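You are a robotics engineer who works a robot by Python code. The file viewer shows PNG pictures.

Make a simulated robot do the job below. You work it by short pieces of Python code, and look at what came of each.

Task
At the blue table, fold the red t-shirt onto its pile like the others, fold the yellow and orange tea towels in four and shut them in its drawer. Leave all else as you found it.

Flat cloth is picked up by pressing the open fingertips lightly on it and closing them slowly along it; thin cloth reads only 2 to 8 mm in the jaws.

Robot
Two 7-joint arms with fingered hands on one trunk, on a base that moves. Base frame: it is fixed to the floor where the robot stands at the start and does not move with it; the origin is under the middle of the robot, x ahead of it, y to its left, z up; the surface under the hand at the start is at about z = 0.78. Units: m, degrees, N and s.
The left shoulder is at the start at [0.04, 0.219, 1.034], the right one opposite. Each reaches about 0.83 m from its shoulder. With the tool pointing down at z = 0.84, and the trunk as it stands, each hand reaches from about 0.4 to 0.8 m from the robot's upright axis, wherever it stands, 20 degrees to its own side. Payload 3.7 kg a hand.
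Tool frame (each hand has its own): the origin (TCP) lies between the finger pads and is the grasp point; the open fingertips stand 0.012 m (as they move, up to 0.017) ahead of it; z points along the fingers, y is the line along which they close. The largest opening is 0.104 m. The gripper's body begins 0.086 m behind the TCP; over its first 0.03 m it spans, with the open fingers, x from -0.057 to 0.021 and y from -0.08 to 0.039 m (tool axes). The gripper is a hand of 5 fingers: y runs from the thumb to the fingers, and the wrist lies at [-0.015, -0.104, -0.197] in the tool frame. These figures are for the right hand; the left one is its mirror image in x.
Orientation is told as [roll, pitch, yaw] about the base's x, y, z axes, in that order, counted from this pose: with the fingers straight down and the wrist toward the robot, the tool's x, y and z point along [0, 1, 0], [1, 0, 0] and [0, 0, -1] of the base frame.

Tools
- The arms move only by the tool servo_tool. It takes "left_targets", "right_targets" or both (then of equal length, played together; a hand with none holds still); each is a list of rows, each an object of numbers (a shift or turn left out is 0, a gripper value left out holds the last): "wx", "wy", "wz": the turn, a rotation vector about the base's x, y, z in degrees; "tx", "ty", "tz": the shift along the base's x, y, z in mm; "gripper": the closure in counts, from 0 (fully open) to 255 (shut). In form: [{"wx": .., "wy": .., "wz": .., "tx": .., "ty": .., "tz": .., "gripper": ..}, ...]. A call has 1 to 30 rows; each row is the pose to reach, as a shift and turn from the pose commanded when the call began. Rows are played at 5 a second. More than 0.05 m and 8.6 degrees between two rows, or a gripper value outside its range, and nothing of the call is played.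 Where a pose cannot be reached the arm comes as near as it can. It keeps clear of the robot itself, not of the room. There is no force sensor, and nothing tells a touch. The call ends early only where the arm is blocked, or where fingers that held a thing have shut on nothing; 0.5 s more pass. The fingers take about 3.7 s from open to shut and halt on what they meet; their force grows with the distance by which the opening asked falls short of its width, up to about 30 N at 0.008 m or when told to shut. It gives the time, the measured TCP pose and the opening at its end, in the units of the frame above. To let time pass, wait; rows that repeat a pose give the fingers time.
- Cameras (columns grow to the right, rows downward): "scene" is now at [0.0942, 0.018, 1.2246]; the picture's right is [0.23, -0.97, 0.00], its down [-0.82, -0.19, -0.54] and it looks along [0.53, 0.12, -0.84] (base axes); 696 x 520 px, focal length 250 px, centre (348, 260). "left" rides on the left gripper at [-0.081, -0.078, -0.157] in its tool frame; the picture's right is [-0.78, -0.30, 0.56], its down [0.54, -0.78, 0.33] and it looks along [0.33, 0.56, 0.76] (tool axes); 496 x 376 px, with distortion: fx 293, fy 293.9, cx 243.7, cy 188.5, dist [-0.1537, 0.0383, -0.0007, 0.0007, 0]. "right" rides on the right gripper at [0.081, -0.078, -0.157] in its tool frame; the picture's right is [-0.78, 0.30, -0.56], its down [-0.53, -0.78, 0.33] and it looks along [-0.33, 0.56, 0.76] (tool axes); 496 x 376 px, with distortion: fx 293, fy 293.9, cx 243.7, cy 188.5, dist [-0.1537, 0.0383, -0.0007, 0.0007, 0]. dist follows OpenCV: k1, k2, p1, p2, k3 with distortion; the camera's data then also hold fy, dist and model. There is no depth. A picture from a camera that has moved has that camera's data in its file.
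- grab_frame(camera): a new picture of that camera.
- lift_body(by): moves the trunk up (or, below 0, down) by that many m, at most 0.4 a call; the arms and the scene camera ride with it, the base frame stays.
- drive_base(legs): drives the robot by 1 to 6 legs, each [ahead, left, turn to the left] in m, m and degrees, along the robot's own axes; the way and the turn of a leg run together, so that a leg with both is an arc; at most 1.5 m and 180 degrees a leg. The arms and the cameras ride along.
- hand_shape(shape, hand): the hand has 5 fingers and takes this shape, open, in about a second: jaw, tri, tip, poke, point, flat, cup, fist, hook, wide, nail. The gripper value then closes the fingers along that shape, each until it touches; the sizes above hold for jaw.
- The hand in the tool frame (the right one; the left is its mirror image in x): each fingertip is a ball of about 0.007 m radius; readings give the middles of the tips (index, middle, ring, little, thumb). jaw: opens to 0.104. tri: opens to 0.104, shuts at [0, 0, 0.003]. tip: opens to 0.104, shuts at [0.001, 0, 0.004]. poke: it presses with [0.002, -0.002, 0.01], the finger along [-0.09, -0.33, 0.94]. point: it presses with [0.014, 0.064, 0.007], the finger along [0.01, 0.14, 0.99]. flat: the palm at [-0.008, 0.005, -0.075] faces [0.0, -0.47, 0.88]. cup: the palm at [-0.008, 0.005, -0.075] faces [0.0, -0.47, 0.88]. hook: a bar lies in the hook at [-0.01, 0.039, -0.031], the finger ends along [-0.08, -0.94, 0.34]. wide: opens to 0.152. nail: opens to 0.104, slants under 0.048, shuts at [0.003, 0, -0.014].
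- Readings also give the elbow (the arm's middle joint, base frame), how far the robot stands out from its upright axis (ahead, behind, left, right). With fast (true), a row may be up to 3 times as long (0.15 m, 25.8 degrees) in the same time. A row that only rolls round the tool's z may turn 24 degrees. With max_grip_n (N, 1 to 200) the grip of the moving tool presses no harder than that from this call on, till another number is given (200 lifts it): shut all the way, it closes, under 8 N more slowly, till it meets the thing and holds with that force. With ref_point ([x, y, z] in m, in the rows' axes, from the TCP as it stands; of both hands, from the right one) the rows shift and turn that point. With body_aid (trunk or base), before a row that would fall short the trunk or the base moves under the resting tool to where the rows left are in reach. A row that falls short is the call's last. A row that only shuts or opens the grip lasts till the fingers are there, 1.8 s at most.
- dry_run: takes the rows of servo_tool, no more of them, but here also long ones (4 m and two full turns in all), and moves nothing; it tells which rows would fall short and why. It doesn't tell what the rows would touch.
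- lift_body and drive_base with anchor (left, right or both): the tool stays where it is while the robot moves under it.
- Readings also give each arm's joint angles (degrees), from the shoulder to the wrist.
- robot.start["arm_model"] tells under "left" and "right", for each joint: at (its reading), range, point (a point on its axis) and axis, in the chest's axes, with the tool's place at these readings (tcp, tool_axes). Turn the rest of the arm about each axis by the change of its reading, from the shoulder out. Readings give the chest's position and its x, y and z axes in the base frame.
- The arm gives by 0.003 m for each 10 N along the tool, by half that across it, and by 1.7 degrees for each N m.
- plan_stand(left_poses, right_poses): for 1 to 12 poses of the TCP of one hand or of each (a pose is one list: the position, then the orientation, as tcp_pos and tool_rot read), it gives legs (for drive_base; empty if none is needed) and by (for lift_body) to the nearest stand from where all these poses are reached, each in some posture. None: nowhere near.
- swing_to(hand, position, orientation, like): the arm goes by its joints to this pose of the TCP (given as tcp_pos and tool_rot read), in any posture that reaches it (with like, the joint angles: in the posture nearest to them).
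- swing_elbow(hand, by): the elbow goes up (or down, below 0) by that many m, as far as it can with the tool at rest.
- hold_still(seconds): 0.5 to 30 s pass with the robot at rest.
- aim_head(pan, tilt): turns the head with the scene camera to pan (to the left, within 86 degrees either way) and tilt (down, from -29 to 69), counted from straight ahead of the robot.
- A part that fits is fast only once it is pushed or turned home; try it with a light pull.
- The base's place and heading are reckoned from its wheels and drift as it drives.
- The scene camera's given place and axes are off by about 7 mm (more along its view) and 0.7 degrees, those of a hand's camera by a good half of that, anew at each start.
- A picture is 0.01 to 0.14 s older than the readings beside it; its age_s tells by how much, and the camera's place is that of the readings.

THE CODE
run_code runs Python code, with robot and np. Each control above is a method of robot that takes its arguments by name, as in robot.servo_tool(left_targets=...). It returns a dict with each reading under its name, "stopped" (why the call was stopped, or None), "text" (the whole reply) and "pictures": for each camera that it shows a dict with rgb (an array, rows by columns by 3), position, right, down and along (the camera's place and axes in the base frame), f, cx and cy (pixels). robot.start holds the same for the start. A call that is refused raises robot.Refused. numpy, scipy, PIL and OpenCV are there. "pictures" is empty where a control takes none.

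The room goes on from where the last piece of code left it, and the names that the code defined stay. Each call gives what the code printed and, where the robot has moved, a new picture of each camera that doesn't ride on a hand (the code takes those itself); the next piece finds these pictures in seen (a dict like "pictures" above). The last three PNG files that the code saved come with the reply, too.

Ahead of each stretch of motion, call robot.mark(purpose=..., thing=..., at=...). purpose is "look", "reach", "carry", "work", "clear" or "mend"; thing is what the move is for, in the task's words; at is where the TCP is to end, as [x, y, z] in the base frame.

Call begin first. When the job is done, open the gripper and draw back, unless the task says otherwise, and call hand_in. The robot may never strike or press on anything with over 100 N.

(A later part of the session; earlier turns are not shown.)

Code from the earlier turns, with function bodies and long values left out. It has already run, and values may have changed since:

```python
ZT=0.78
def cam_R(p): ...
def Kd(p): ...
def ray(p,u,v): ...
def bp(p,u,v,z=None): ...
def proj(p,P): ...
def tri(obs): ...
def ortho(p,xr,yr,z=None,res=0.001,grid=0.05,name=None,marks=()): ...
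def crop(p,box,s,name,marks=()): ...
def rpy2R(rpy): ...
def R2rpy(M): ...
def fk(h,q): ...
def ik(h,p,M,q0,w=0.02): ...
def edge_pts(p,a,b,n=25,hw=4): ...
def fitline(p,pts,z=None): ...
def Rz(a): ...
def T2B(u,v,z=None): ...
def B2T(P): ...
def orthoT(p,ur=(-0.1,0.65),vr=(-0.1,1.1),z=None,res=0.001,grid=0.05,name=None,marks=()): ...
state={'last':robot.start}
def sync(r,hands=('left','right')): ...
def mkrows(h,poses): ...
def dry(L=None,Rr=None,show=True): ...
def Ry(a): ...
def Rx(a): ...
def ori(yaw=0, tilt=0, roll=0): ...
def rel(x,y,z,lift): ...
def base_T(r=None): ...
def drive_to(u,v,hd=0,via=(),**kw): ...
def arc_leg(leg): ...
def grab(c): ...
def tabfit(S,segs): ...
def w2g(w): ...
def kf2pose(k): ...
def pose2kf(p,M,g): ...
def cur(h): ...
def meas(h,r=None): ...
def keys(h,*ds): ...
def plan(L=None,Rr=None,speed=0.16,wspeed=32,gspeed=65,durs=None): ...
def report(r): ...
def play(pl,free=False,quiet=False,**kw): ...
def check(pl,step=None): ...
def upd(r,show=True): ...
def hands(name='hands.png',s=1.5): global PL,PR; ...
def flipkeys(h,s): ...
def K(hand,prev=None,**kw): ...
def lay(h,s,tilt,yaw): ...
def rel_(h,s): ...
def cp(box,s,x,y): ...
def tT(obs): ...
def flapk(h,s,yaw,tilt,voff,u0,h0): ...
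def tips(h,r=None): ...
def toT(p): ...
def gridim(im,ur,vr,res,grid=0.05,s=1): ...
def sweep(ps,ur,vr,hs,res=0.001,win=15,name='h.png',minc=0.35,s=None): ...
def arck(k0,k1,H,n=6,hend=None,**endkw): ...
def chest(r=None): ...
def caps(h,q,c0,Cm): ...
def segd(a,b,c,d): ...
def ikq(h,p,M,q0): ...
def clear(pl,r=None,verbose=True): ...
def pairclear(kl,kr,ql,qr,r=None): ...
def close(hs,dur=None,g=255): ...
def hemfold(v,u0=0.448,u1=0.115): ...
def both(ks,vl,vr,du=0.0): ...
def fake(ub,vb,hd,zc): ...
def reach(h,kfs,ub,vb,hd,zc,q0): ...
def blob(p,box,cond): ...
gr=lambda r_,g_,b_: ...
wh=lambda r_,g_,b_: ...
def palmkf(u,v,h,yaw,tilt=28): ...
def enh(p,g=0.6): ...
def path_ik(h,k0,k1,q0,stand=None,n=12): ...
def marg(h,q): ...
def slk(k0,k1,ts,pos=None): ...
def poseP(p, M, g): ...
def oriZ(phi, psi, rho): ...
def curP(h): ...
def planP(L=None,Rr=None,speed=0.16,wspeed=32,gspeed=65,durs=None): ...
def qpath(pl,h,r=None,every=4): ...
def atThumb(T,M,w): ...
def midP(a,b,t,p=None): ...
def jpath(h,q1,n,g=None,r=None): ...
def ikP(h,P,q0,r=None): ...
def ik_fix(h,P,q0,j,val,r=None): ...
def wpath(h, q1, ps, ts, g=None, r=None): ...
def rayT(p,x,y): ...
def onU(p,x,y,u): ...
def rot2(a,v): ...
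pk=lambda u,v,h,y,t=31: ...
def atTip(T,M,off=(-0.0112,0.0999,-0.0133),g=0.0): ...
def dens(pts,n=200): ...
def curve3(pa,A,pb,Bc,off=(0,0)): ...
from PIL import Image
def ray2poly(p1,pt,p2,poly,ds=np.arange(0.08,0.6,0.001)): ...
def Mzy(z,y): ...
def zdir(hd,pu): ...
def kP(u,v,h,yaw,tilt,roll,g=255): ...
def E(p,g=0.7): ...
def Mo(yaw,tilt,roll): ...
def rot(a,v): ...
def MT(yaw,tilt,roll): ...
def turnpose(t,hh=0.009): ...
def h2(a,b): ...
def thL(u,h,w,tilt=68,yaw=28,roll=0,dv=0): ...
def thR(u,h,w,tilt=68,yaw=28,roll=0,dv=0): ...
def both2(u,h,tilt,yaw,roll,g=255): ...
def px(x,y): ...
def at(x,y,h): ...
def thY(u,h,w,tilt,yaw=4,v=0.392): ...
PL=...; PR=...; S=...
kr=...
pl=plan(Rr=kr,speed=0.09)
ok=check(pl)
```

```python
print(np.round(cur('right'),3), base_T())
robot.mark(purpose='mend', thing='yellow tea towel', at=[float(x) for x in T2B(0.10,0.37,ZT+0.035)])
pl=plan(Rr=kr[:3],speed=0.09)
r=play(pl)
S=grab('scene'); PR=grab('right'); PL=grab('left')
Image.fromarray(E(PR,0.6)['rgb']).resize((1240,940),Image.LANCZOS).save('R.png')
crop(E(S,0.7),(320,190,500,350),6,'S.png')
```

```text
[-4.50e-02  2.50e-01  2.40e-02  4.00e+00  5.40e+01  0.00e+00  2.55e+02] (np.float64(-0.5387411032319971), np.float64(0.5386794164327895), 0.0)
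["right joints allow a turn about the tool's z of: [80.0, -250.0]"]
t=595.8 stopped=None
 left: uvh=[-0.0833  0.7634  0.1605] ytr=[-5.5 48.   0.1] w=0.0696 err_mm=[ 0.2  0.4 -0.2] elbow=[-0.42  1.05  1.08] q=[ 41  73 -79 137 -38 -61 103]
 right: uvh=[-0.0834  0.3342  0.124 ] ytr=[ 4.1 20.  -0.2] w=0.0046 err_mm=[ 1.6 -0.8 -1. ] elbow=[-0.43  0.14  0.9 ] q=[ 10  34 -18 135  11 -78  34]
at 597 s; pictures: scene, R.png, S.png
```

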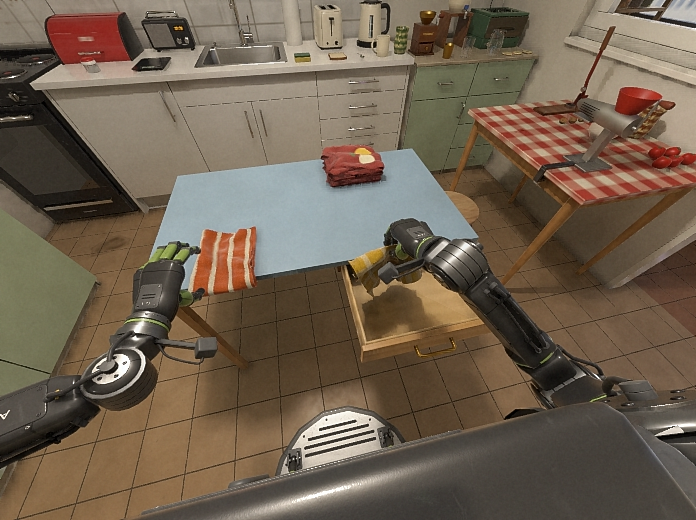

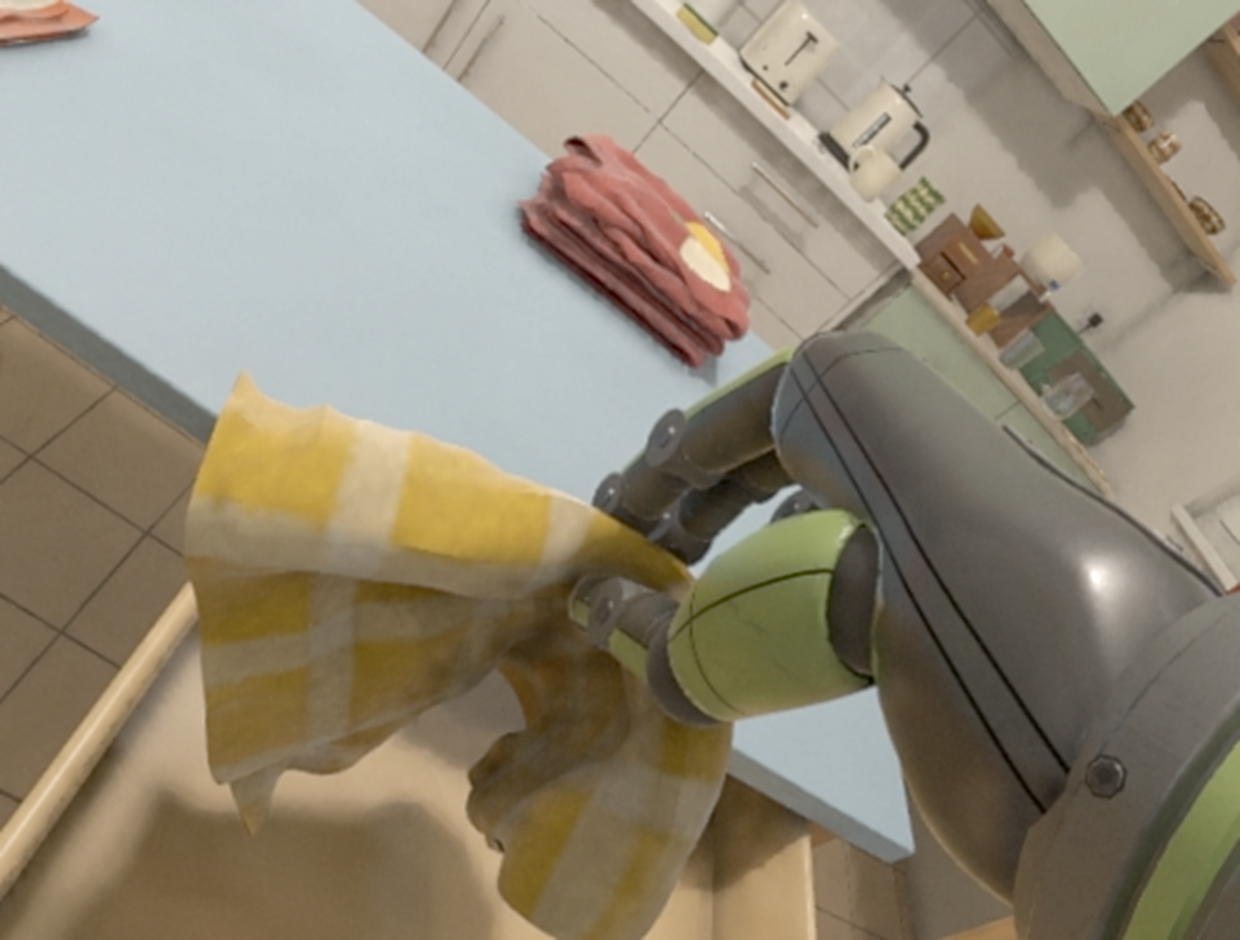

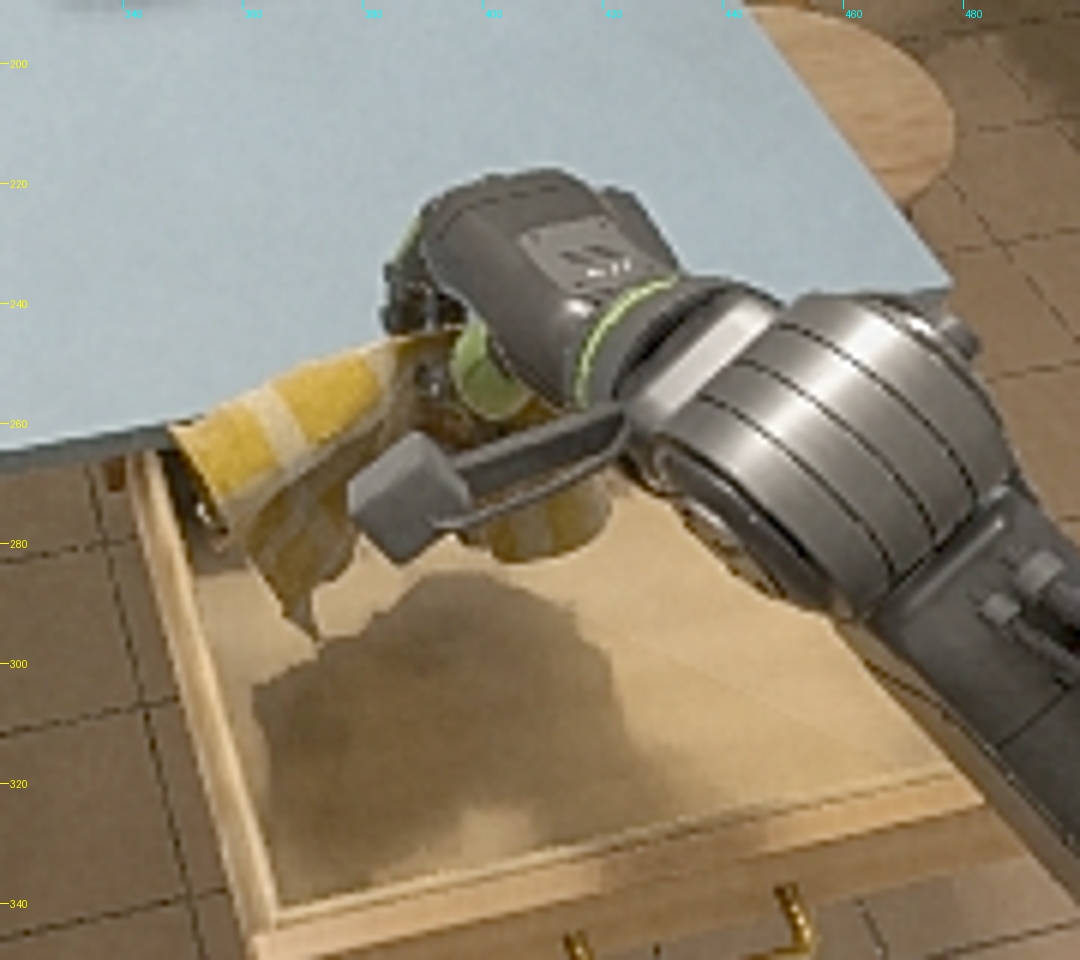

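```python
kr=keys('right',dict(u=-0.068,v=0.342,h=0.075,tilt=12,yaw=14,roll=-14),dict(u=-0.012,v=0.35,h=0.048,tilt=4,yaw=20,roll=-14),dict(u=0.04,v=0.358,h=0.038,tilt=-2,yaw=22,roll=-10),dict(u=0.085,v=0.366,h=0.036,tilt=-5,yaw=22,roll=-6))
pl=plan(Rr=kr,speed=0.07)
ok=check(pl)
if ok:
    r=play(pl)
    S=grab('scene'); PR=grab('right'); PL=grab('left')
    Image.fromarray(E(PR,0.7)['rgb']).resize((1240,940),Image.LANCZOS).save('R.png')
    crop(E(S,0.7),(300,180,480,340),6,'S.png')
```

```text
16 rows (step 1 ): ['every row is in reach']
["right joints allow a turn about the tool's z of: [100.0, -60.0]"]
t=602.7 stopped=None
 left: uvh=[-0.0829  0.7639  0.1601] ytr=[-5.5 48.  -0. ] w=0.0696 err_mm=[ 0.6  0.9 -0.6] elbow=[-0.42  1.05  1.08] q=[ 41  73 -79 137 -38 -61 103]
 right: uvh=[0.0867 0.3645 0.0346] ytr=[22.2 -4.9 -6.3] w=0.0020 err_mm=[ 1.7 -1.5 -1.4] elbow=[-0.27  0.23  0.96] q=[ 47  18 -33  71  30 -73   0]
at 603 s; pictures: scene, R.png, S.png
```

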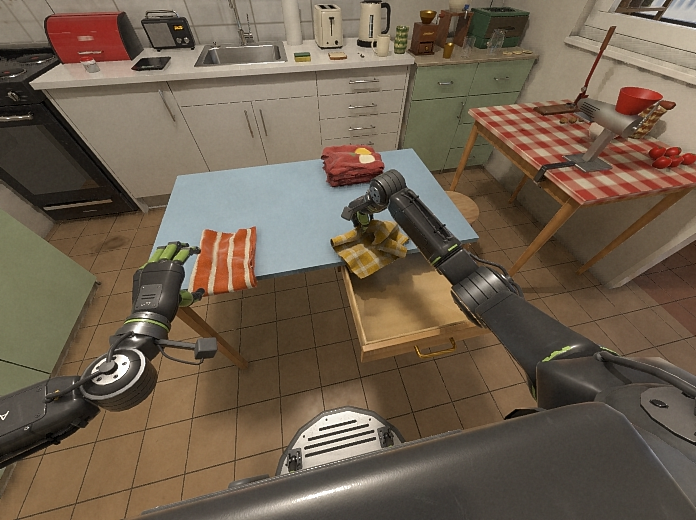

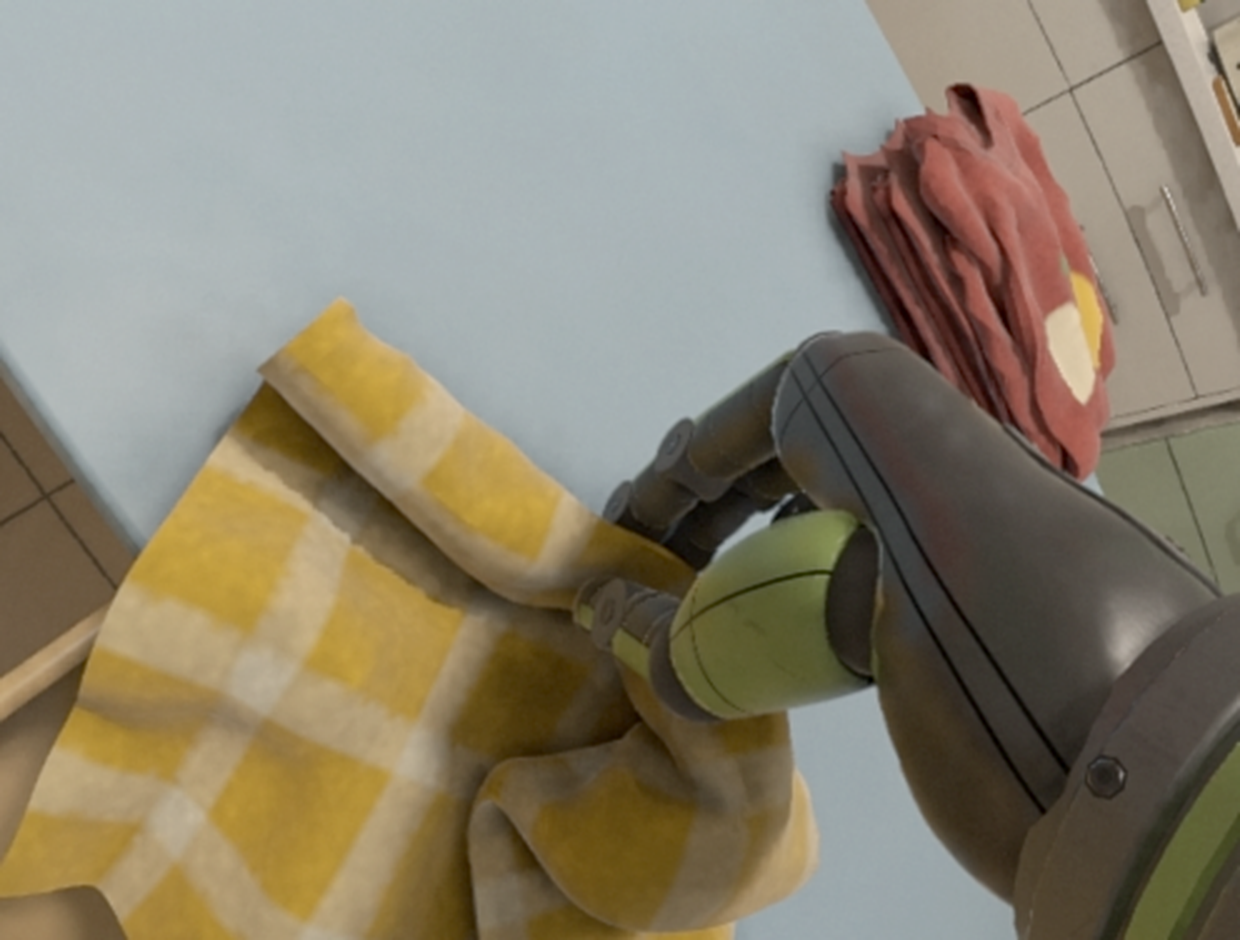

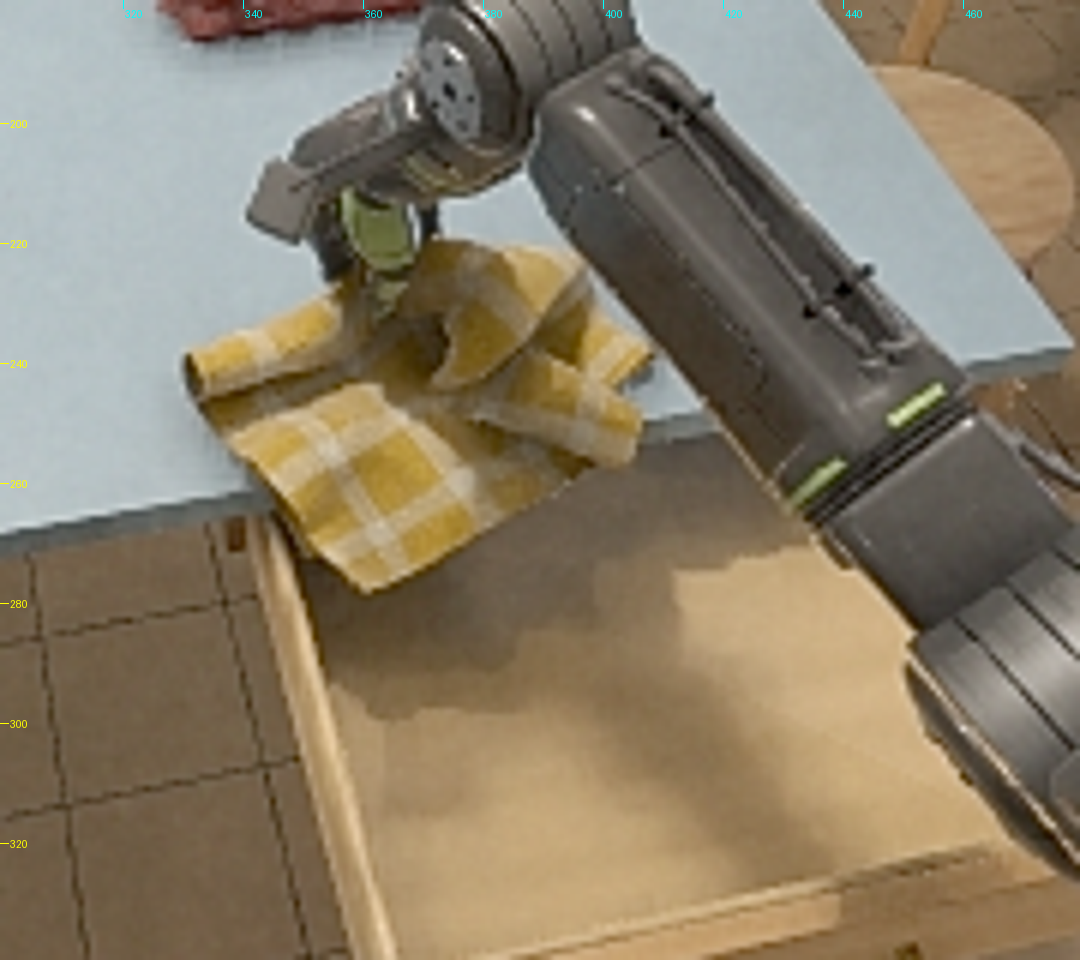

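```python
kr=keys('right',dict(u=0.098,v=0.364,h=0.03,yaw=8,roll=0,tilt=-5),dict(u=0.108,v=0.364,h=0.028,yaw=5,g=w2g(0.016)),dict(u=0.126,h=0.029,tilt=-2,g=w2g(0.04)),dict(u=0.142,h=0.042,tilt=2,g=w2g(0.05)),dict(u=0.135,v=0.33,h=0.10,tilt=10,yaw=12),dict(u=0.06,v=0.22,h=0.14,tilt=25,yaw=25))
pl=plan(Rr=kr,speed=0.08)
ok=check(pl)
if ok:
    r=play(pl)
    S=grab('scene'); PR=grab('right'); PL=grab('left')
    Image.fromarray(E(PR,0.7)['rgb']).resize((1240,940),Image.LANCZOS).save('R.png')
    crop(E(S,0.8),(310,195,430,295),10,'S.png')
```

```text
25 rows (step 1 ): ['every row is in reach']
["right joints allow a turn about the tool's z of: [230.0, -150.0]"]
t=608.9 stopped=None
 left: uvh=[-0.0829  0.7629  0.1603] ytr=[-5.5 48.   0.1] w=0.0696 err_mm=[ 0.7 -0.2 -0.4] elbow=[-0.42  1.05  1.08] q=[ 41  73 -79 137 -38 -61 103]
 right: uvh=[0.0603 0.2188 0.139 ] ytr=[24.9 24.8 -0.2] w=0.0476 err_mm=[ 0.3 -1.2 -1. ] elbow=[-0.37  0.1   0.96] q=[ 28  43 -11  91  65 -52 -19]
at 609 s; pictures: scene, R.png, S.png
```

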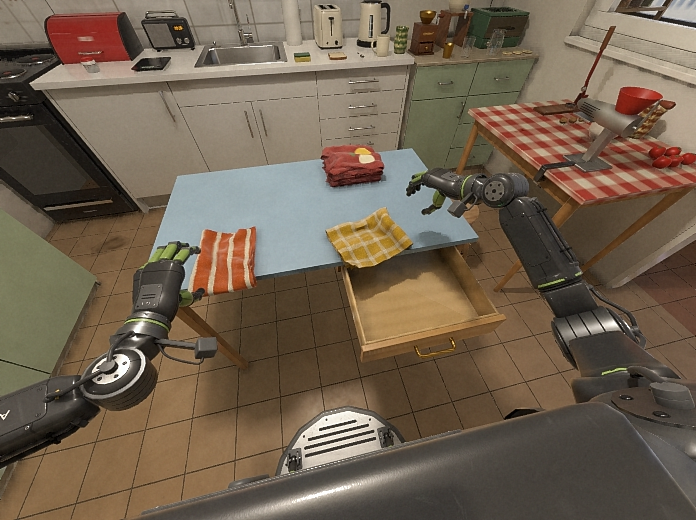

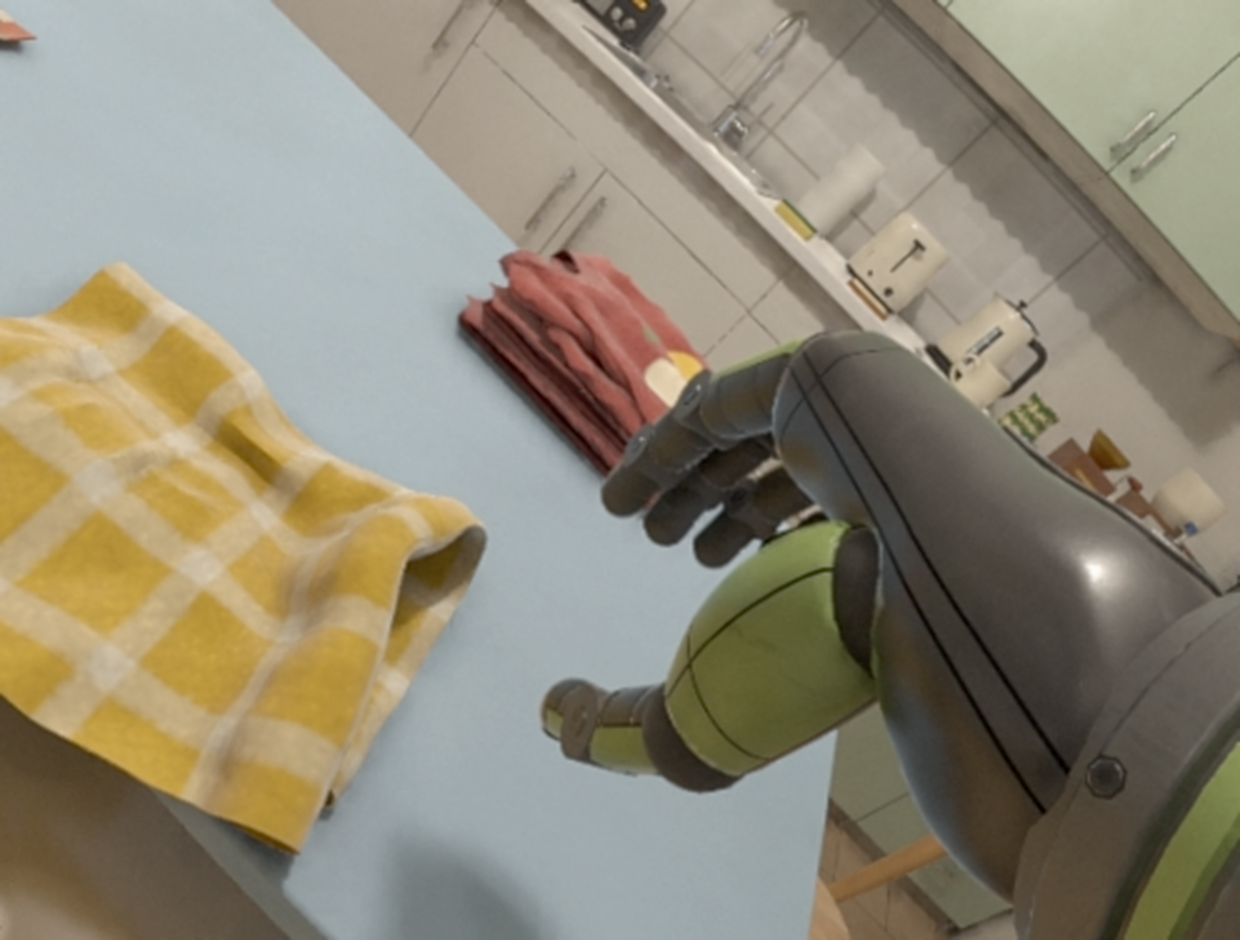

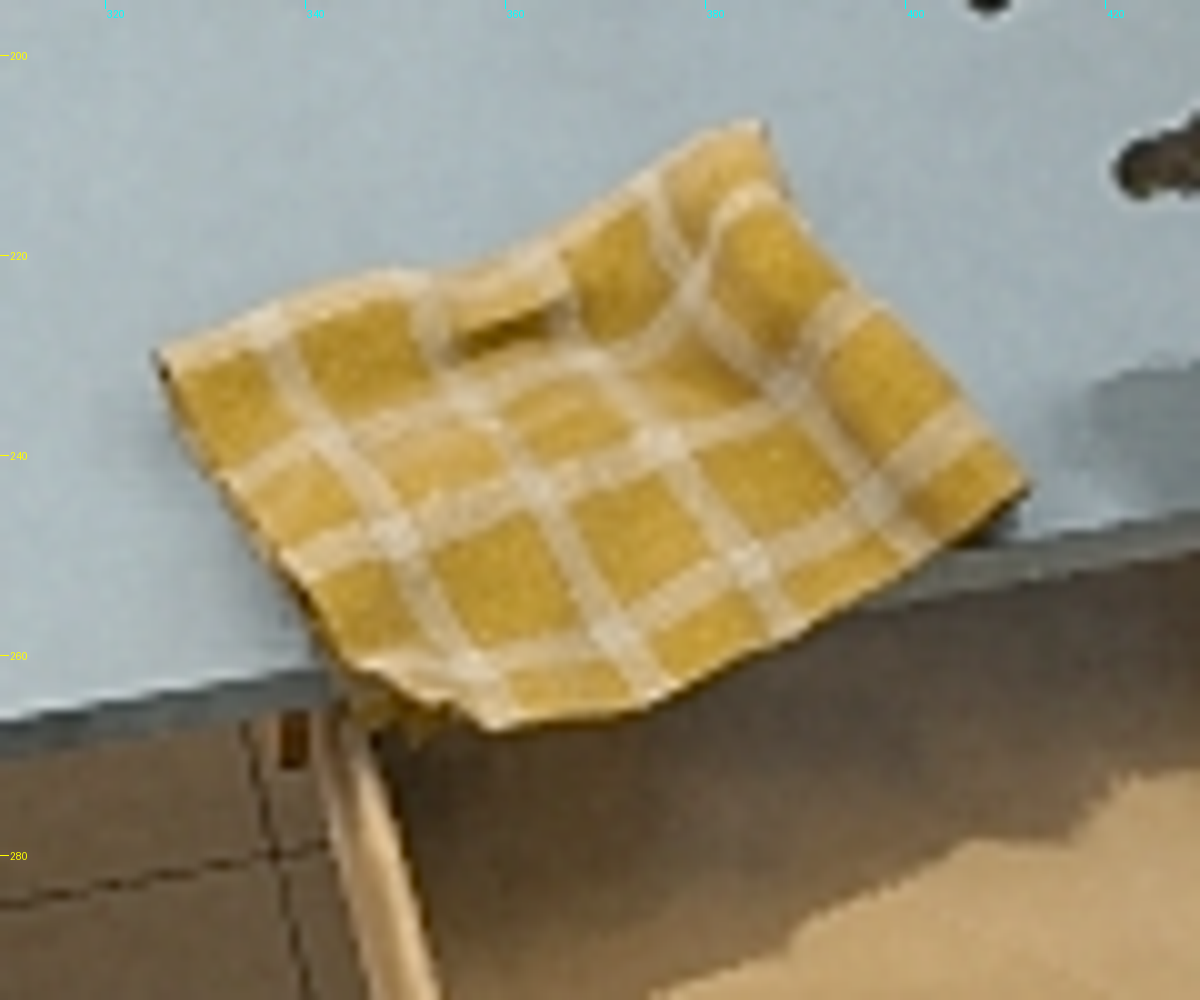

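```python
S=grab('scene'); hands()
crop(E(S),(200,100,560,400),3,'s.png')
orthoT(E(S),(-0.35,0.6),(-0.05,1.05),ZT+0.005,0.001,name='o.png')
report(state['last'])
```

```text
t=608.9 stopped=None
 left: uvh=[-0.0829  0.7629  0.1603] ytr=[-5.5 48.   0.1] w=0.0696 err_mm=[ 0.7 -0.2 -0.4] elbow=[-0.42  1.05  1.08] q=[ 41  73 -79 137 -38 -61 103]
 right: uvh=[0.0603 0.2188 0.139 ] ytr=[24.9 24.8 -0.2] w=0.0476 err_mm=[ 0.3 -1.2 -1. ] elbow=[-0.37  0.1   0.96] q=[ 28  43 -11  91  65 -52 -19]
at 609 s; pictures: hands.png, s.png, o.png
```

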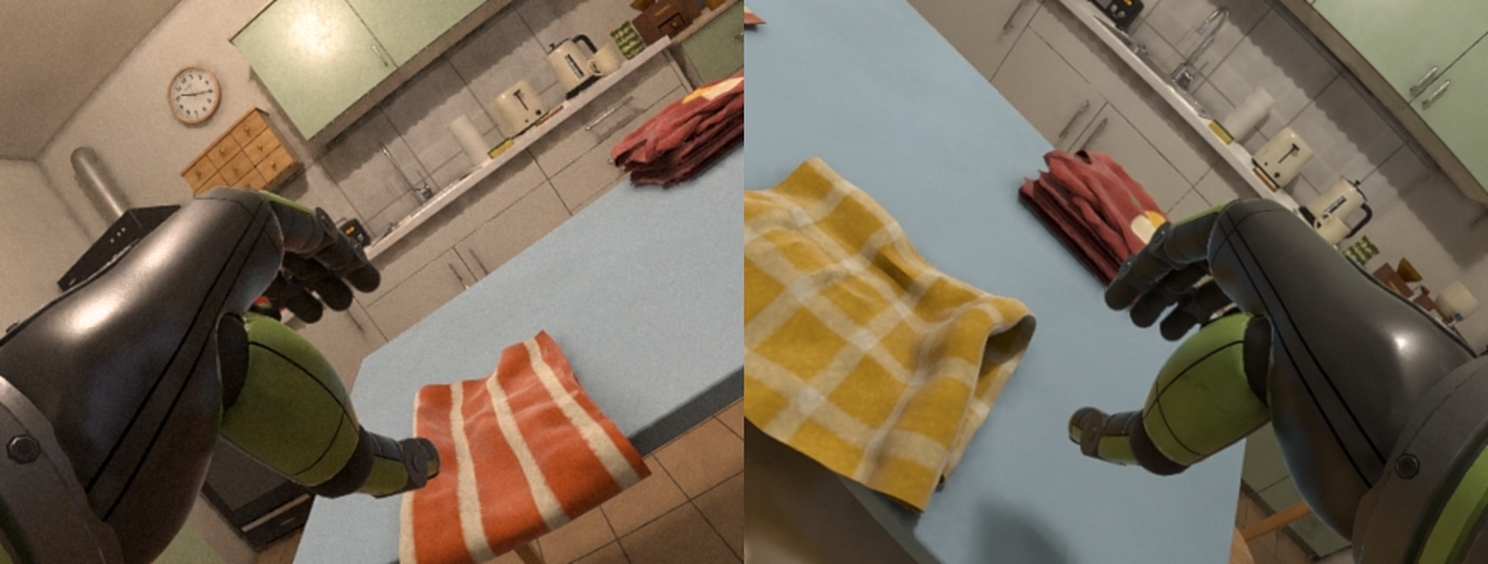

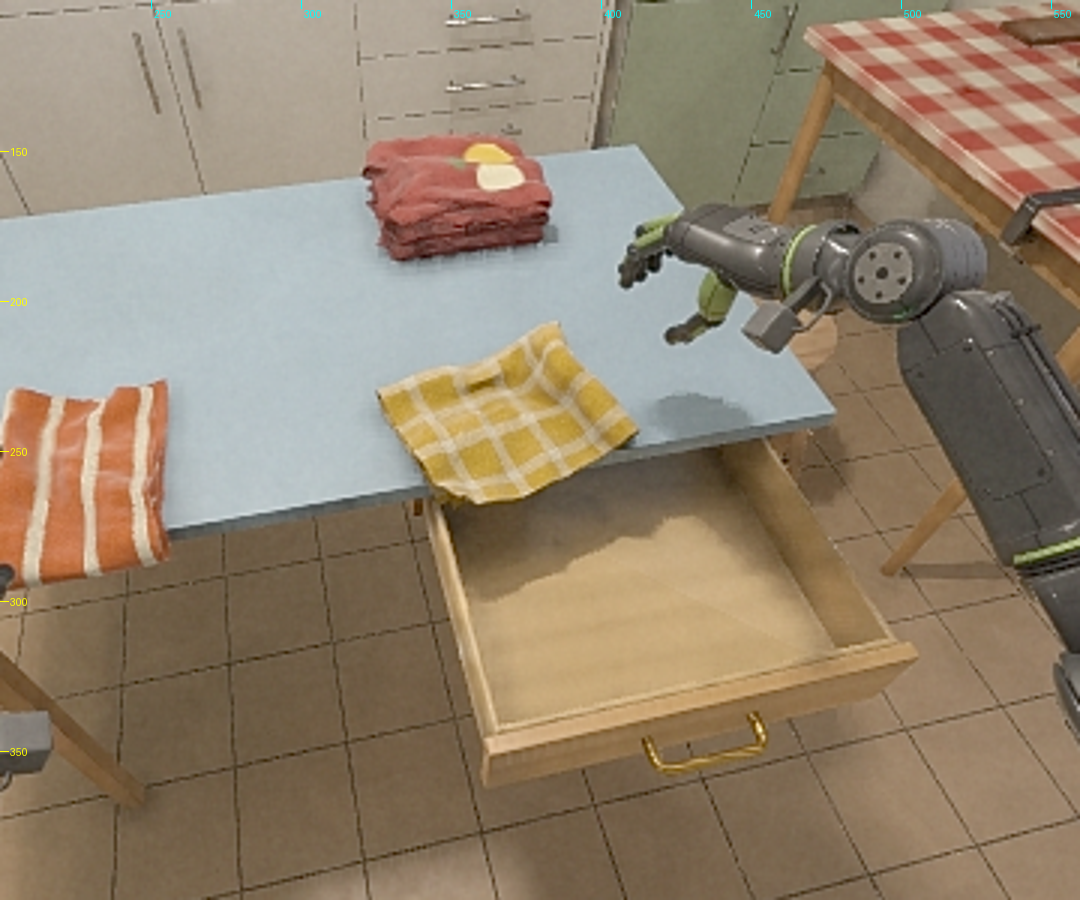

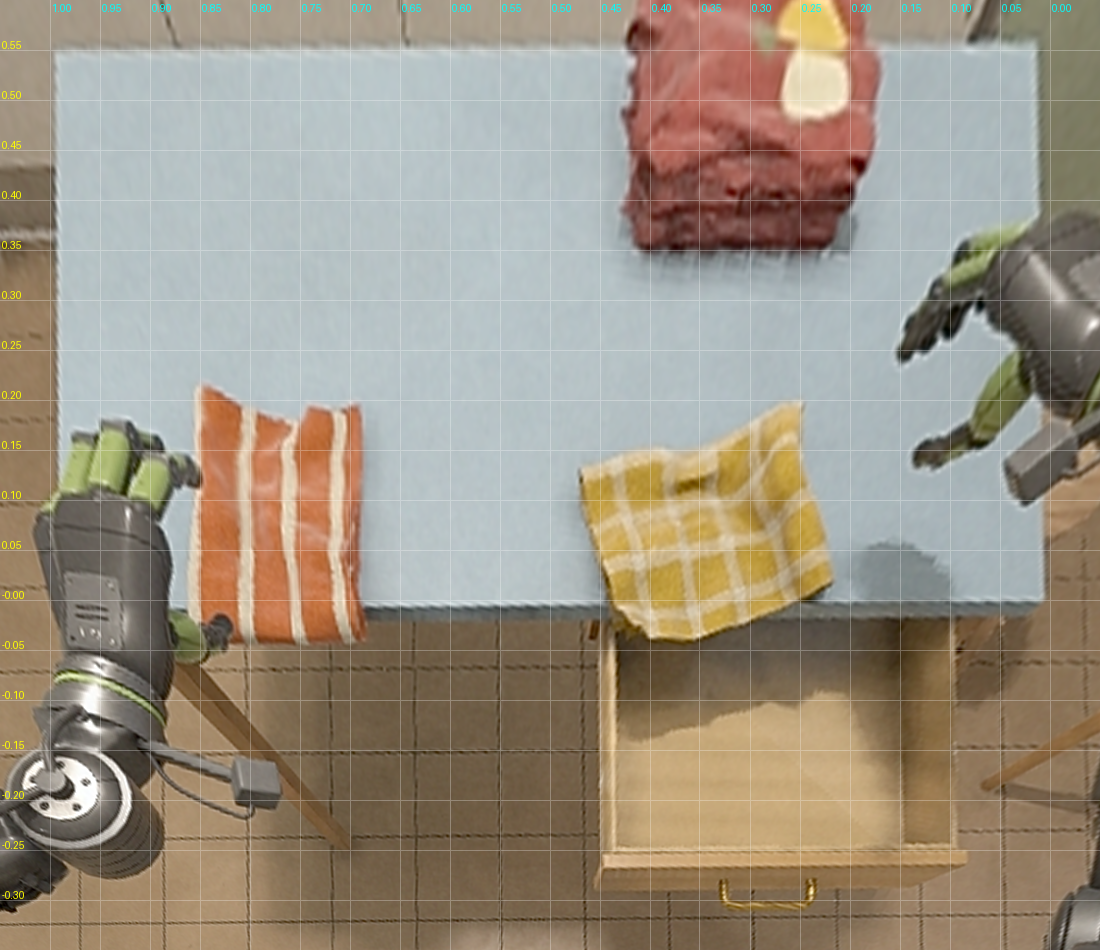

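```python
PRs=[grab('right') for i in range(6)]
PRm=dict(PRs[0]); PRm['rgb']=np.mean([p['rgb'].astype(float) for p in PRs],0).round().astype(np.uint8)
Ss=[grab('scene') for i in range(6)]
Sm=dict(Ss[0]); Sm['rgb']=np.mean([p['rgb'].astype(float) for p in Ss],0).round().astype(np.uint8)
crop(E(PRm),(0,90,220,376),4,'r.png')
crop(E(Sm),(315,195,425,280),10,'s.png')
orthoT(E(PRm),(-0.1,0.25),(0.18,0.52),ZT+0.008,0.0004,name='o.png')
```

```text
at 609 s; pictures: r.png, s.png, o.png
```

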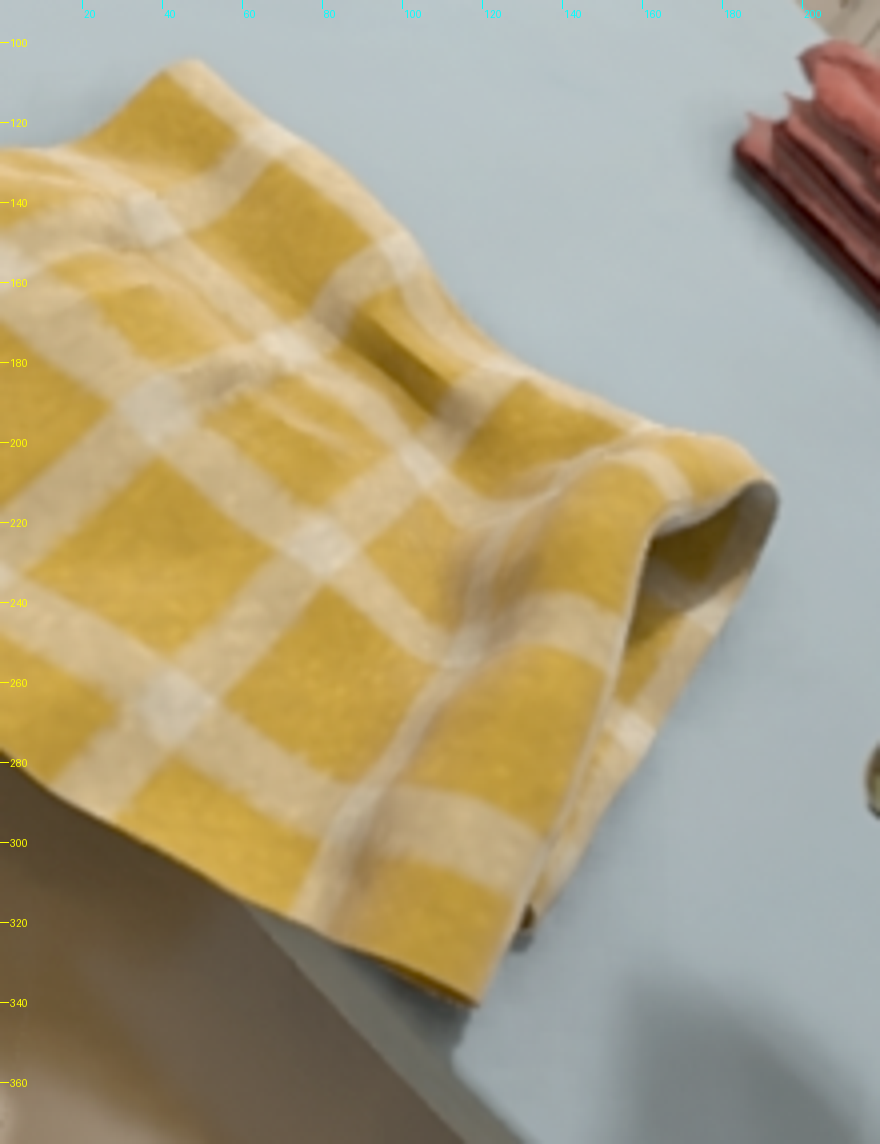

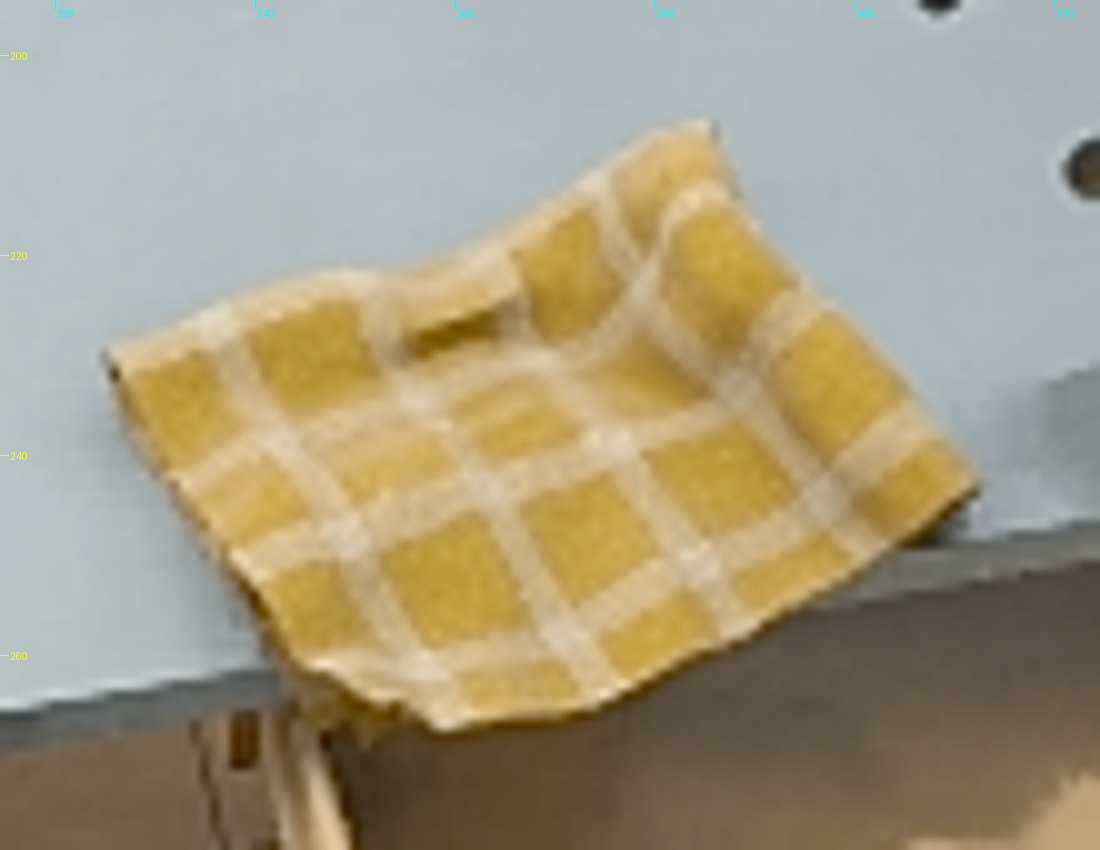

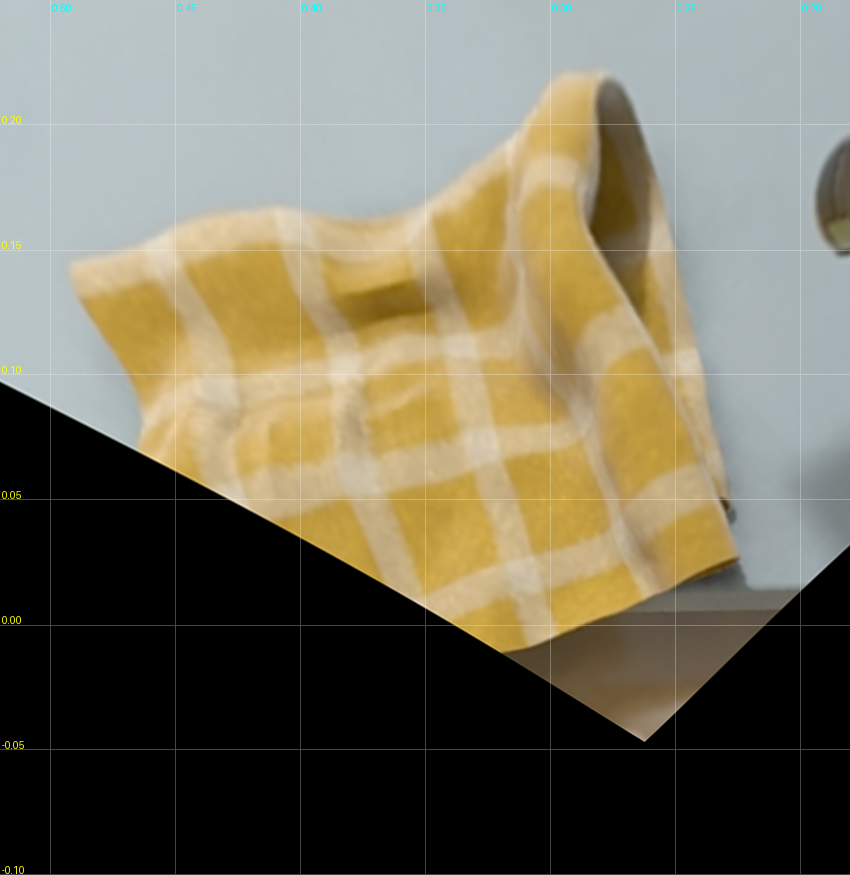

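```python
print('top NR',tT([(Sm,411.8,242.7),(PRm,118.7,340.3)]))
print('low NR',B2T(bp(PRm,131.5,319,ZT+0.008)),B2T(bp(PRm,131.5,322,ZT+0.002)))
print('loop top R',tT([(Sm,385.5,207),(PRm,190,209)]))
print('spine L',tT([(Sm,325.5,229.5),(PRm,47,104.5)]))
print('x1',tT([(Sm,362.3,242.6),(PRm,38,192)]))
print('x2',tT([(Sm,375,238.2),(PRm,80,227)]))
print('x3',tT([(Sm,384,250.3),(PRm,42,267)]))
print('x4',tT([(Sm,356.3,234),(PRm,37,144)]),tT([(Sm,356.3,234),(PRm,71,176)]))
print('x5',tT([(Sm,388.3,232.5),(PRm,114,251)]))
print('x6',tT([(Sm,396,244.5),(PRm,88,293)]))
print(B2T(Sm['position']),B2T(PRm['position']))
```

```text
top NR (array([0.0215, 0.223 , 0.0097]), array([0.0048, 0.0048]))
low NR [0.04871409 0.23028358 0.788     ] [0.05034787 0.22825972 0.782     ]
loop top R (array([0.1424, 0.2714, 0.0595]), array([0.0047, 0.0047]))
spine L (array([0.1185, 0.4705, 0.0248]), array([0.0048, 0.0048]))
x1 (array([0.0493, 0.3703, 0.0152]), array([0.0046, 0.0046]))
x2 (array([0.0661, 0.325 , 0.007 ]), array([0.0048, 0.0048]))
x3 (array([1.780e-02, 3.106e-01, 1.000e-04]), array([0.0045, 0.0045]))
x4 (array([0.0484, 0.3898, 0.0578]), array([0.0045, 0.0045])) (array([0.0927, 0.3783, 0.0113]), array([0.0052, 0.0052]))
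x5 (array([0.0654, 0.2841, 0.024 ]), array([0.0045, 0.0045]))
x6 (array([0.031 , 0.2693, 0.0038]), array([0.0057, 0.0057]))
[-0.44048555  0.51789347  1.3556    ] [-0.0974152   0.23537221  1.0298    ]
at 609 s; pictures: none, as the robot has not moved
```

```python
PLs=[grab('left') for i in range(4)]
PLm=dict(PLs[0]); PLm['rgb']=np.mean([p['rgb'].astype(float) for p in PLs],0).round().astype(np.uint8)
orthoT(E(PLm),(-0.1,0.6),(0.4,1.05),ZT,0.0008,name='l.png')
orthoT(E(PRm),(-0.1,0.6),(-0.05,0.6),ZT,0.0008,name='r.png')
orthoT(E(Sm),(-0.1,0.6),(-0.05,1.05),ZT,0.0008,name='o.png')
```

```text
at 609 s; pictures: l.png, r.png, o.png
```

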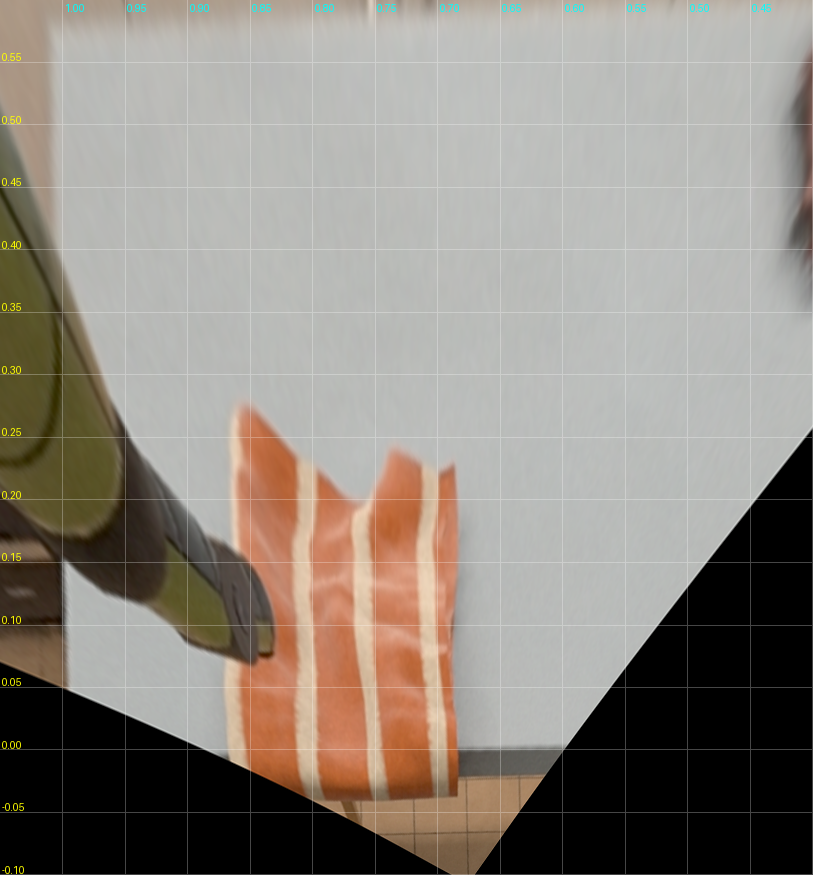

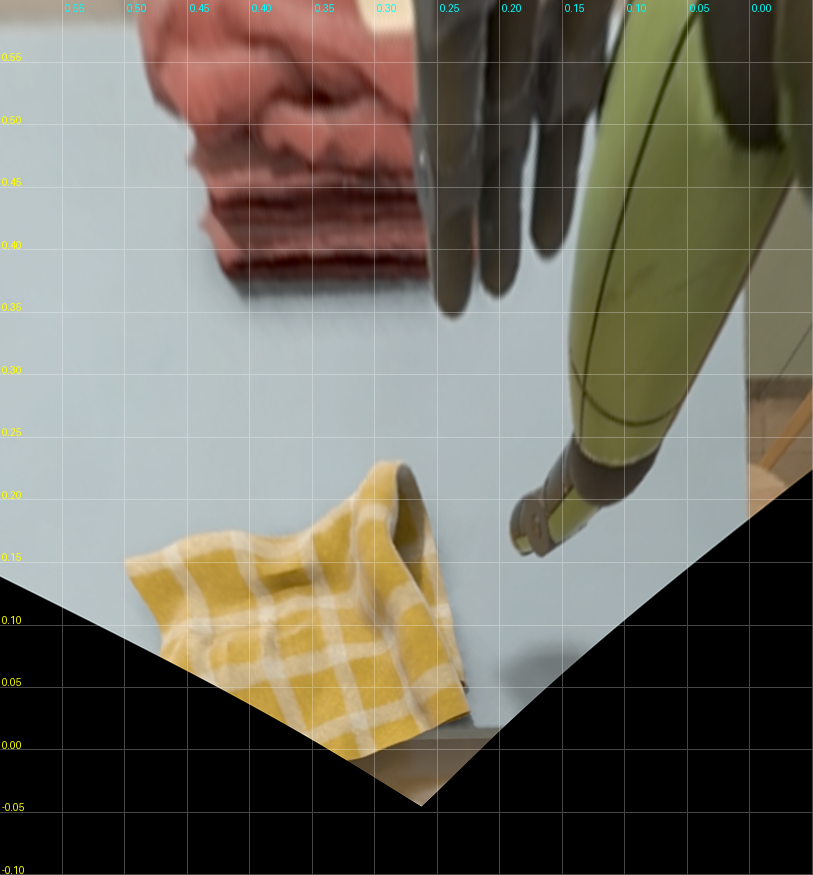

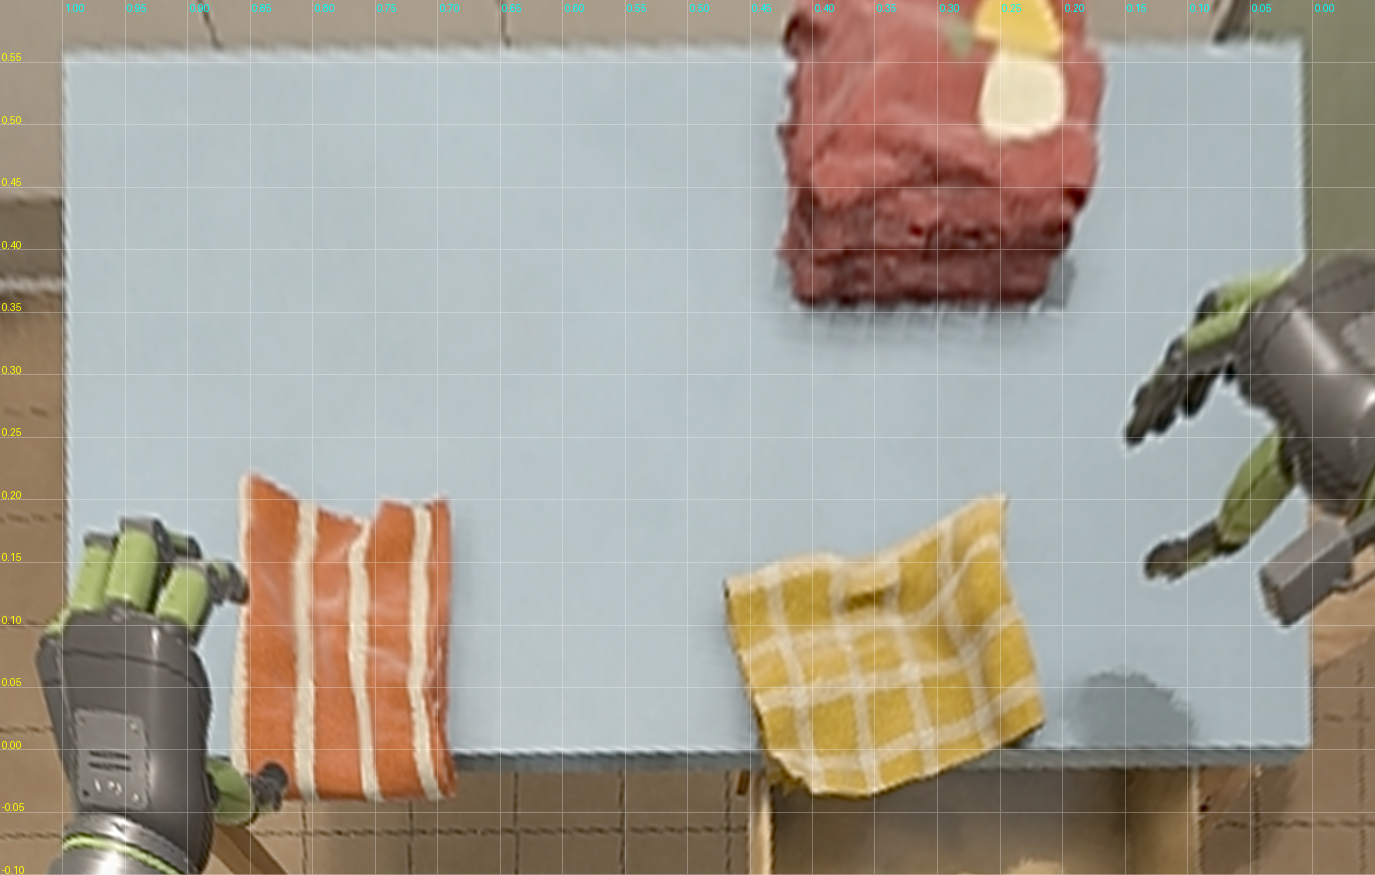

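```python
def tipsB(h,r=None):
    r=r or state['last']; p=np.array(r[h+'_tcp_pos']);M=rpy2R(r[h+'_tool_rot'])
    return [p+M@np.array(t) for t in r[h+'_fingertips']]
crop(E(PRm),(190,150,330,330),5,'r.png',marks=tipsB('right'))
crop(E(Sm),(390,155,480,230),10,'s.png',marks=tipsB('right'))
crop(E(PLm),(180,150,330,340),5,'l.png',marks=tipsB('left'))
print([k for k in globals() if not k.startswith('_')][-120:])
```

```text
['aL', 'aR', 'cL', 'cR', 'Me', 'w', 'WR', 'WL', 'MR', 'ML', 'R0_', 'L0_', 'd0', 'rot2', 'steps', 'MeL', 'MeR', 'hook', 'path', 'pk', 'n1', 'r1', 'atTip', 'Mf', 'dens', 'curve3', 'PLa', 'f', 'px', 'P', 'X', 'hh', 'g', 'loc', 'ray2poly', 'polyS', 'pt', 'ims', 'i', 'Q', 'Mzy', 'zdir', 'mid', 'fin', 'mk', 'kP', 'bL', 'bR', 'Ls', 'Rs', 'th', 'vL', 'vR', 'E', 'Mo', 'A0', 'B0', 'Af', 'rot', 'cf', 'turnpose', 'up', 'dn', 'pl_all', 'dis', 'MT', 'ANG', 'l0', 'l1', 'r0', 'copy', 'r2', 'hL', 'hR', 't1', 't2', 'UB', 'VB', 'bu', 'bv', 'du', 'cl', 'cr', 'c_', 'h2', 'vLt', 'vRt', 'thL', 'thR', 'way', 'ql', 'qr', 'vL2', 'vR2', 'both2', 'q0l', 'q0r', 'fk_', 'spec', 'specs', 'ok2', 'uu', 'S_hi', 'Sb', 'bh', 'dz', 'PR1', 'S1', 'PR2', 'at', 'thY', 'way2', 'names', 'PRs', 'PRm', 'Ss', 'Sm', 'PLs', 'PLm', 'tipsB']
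at 609 s; pictures: r.png, s.png, l.png
```

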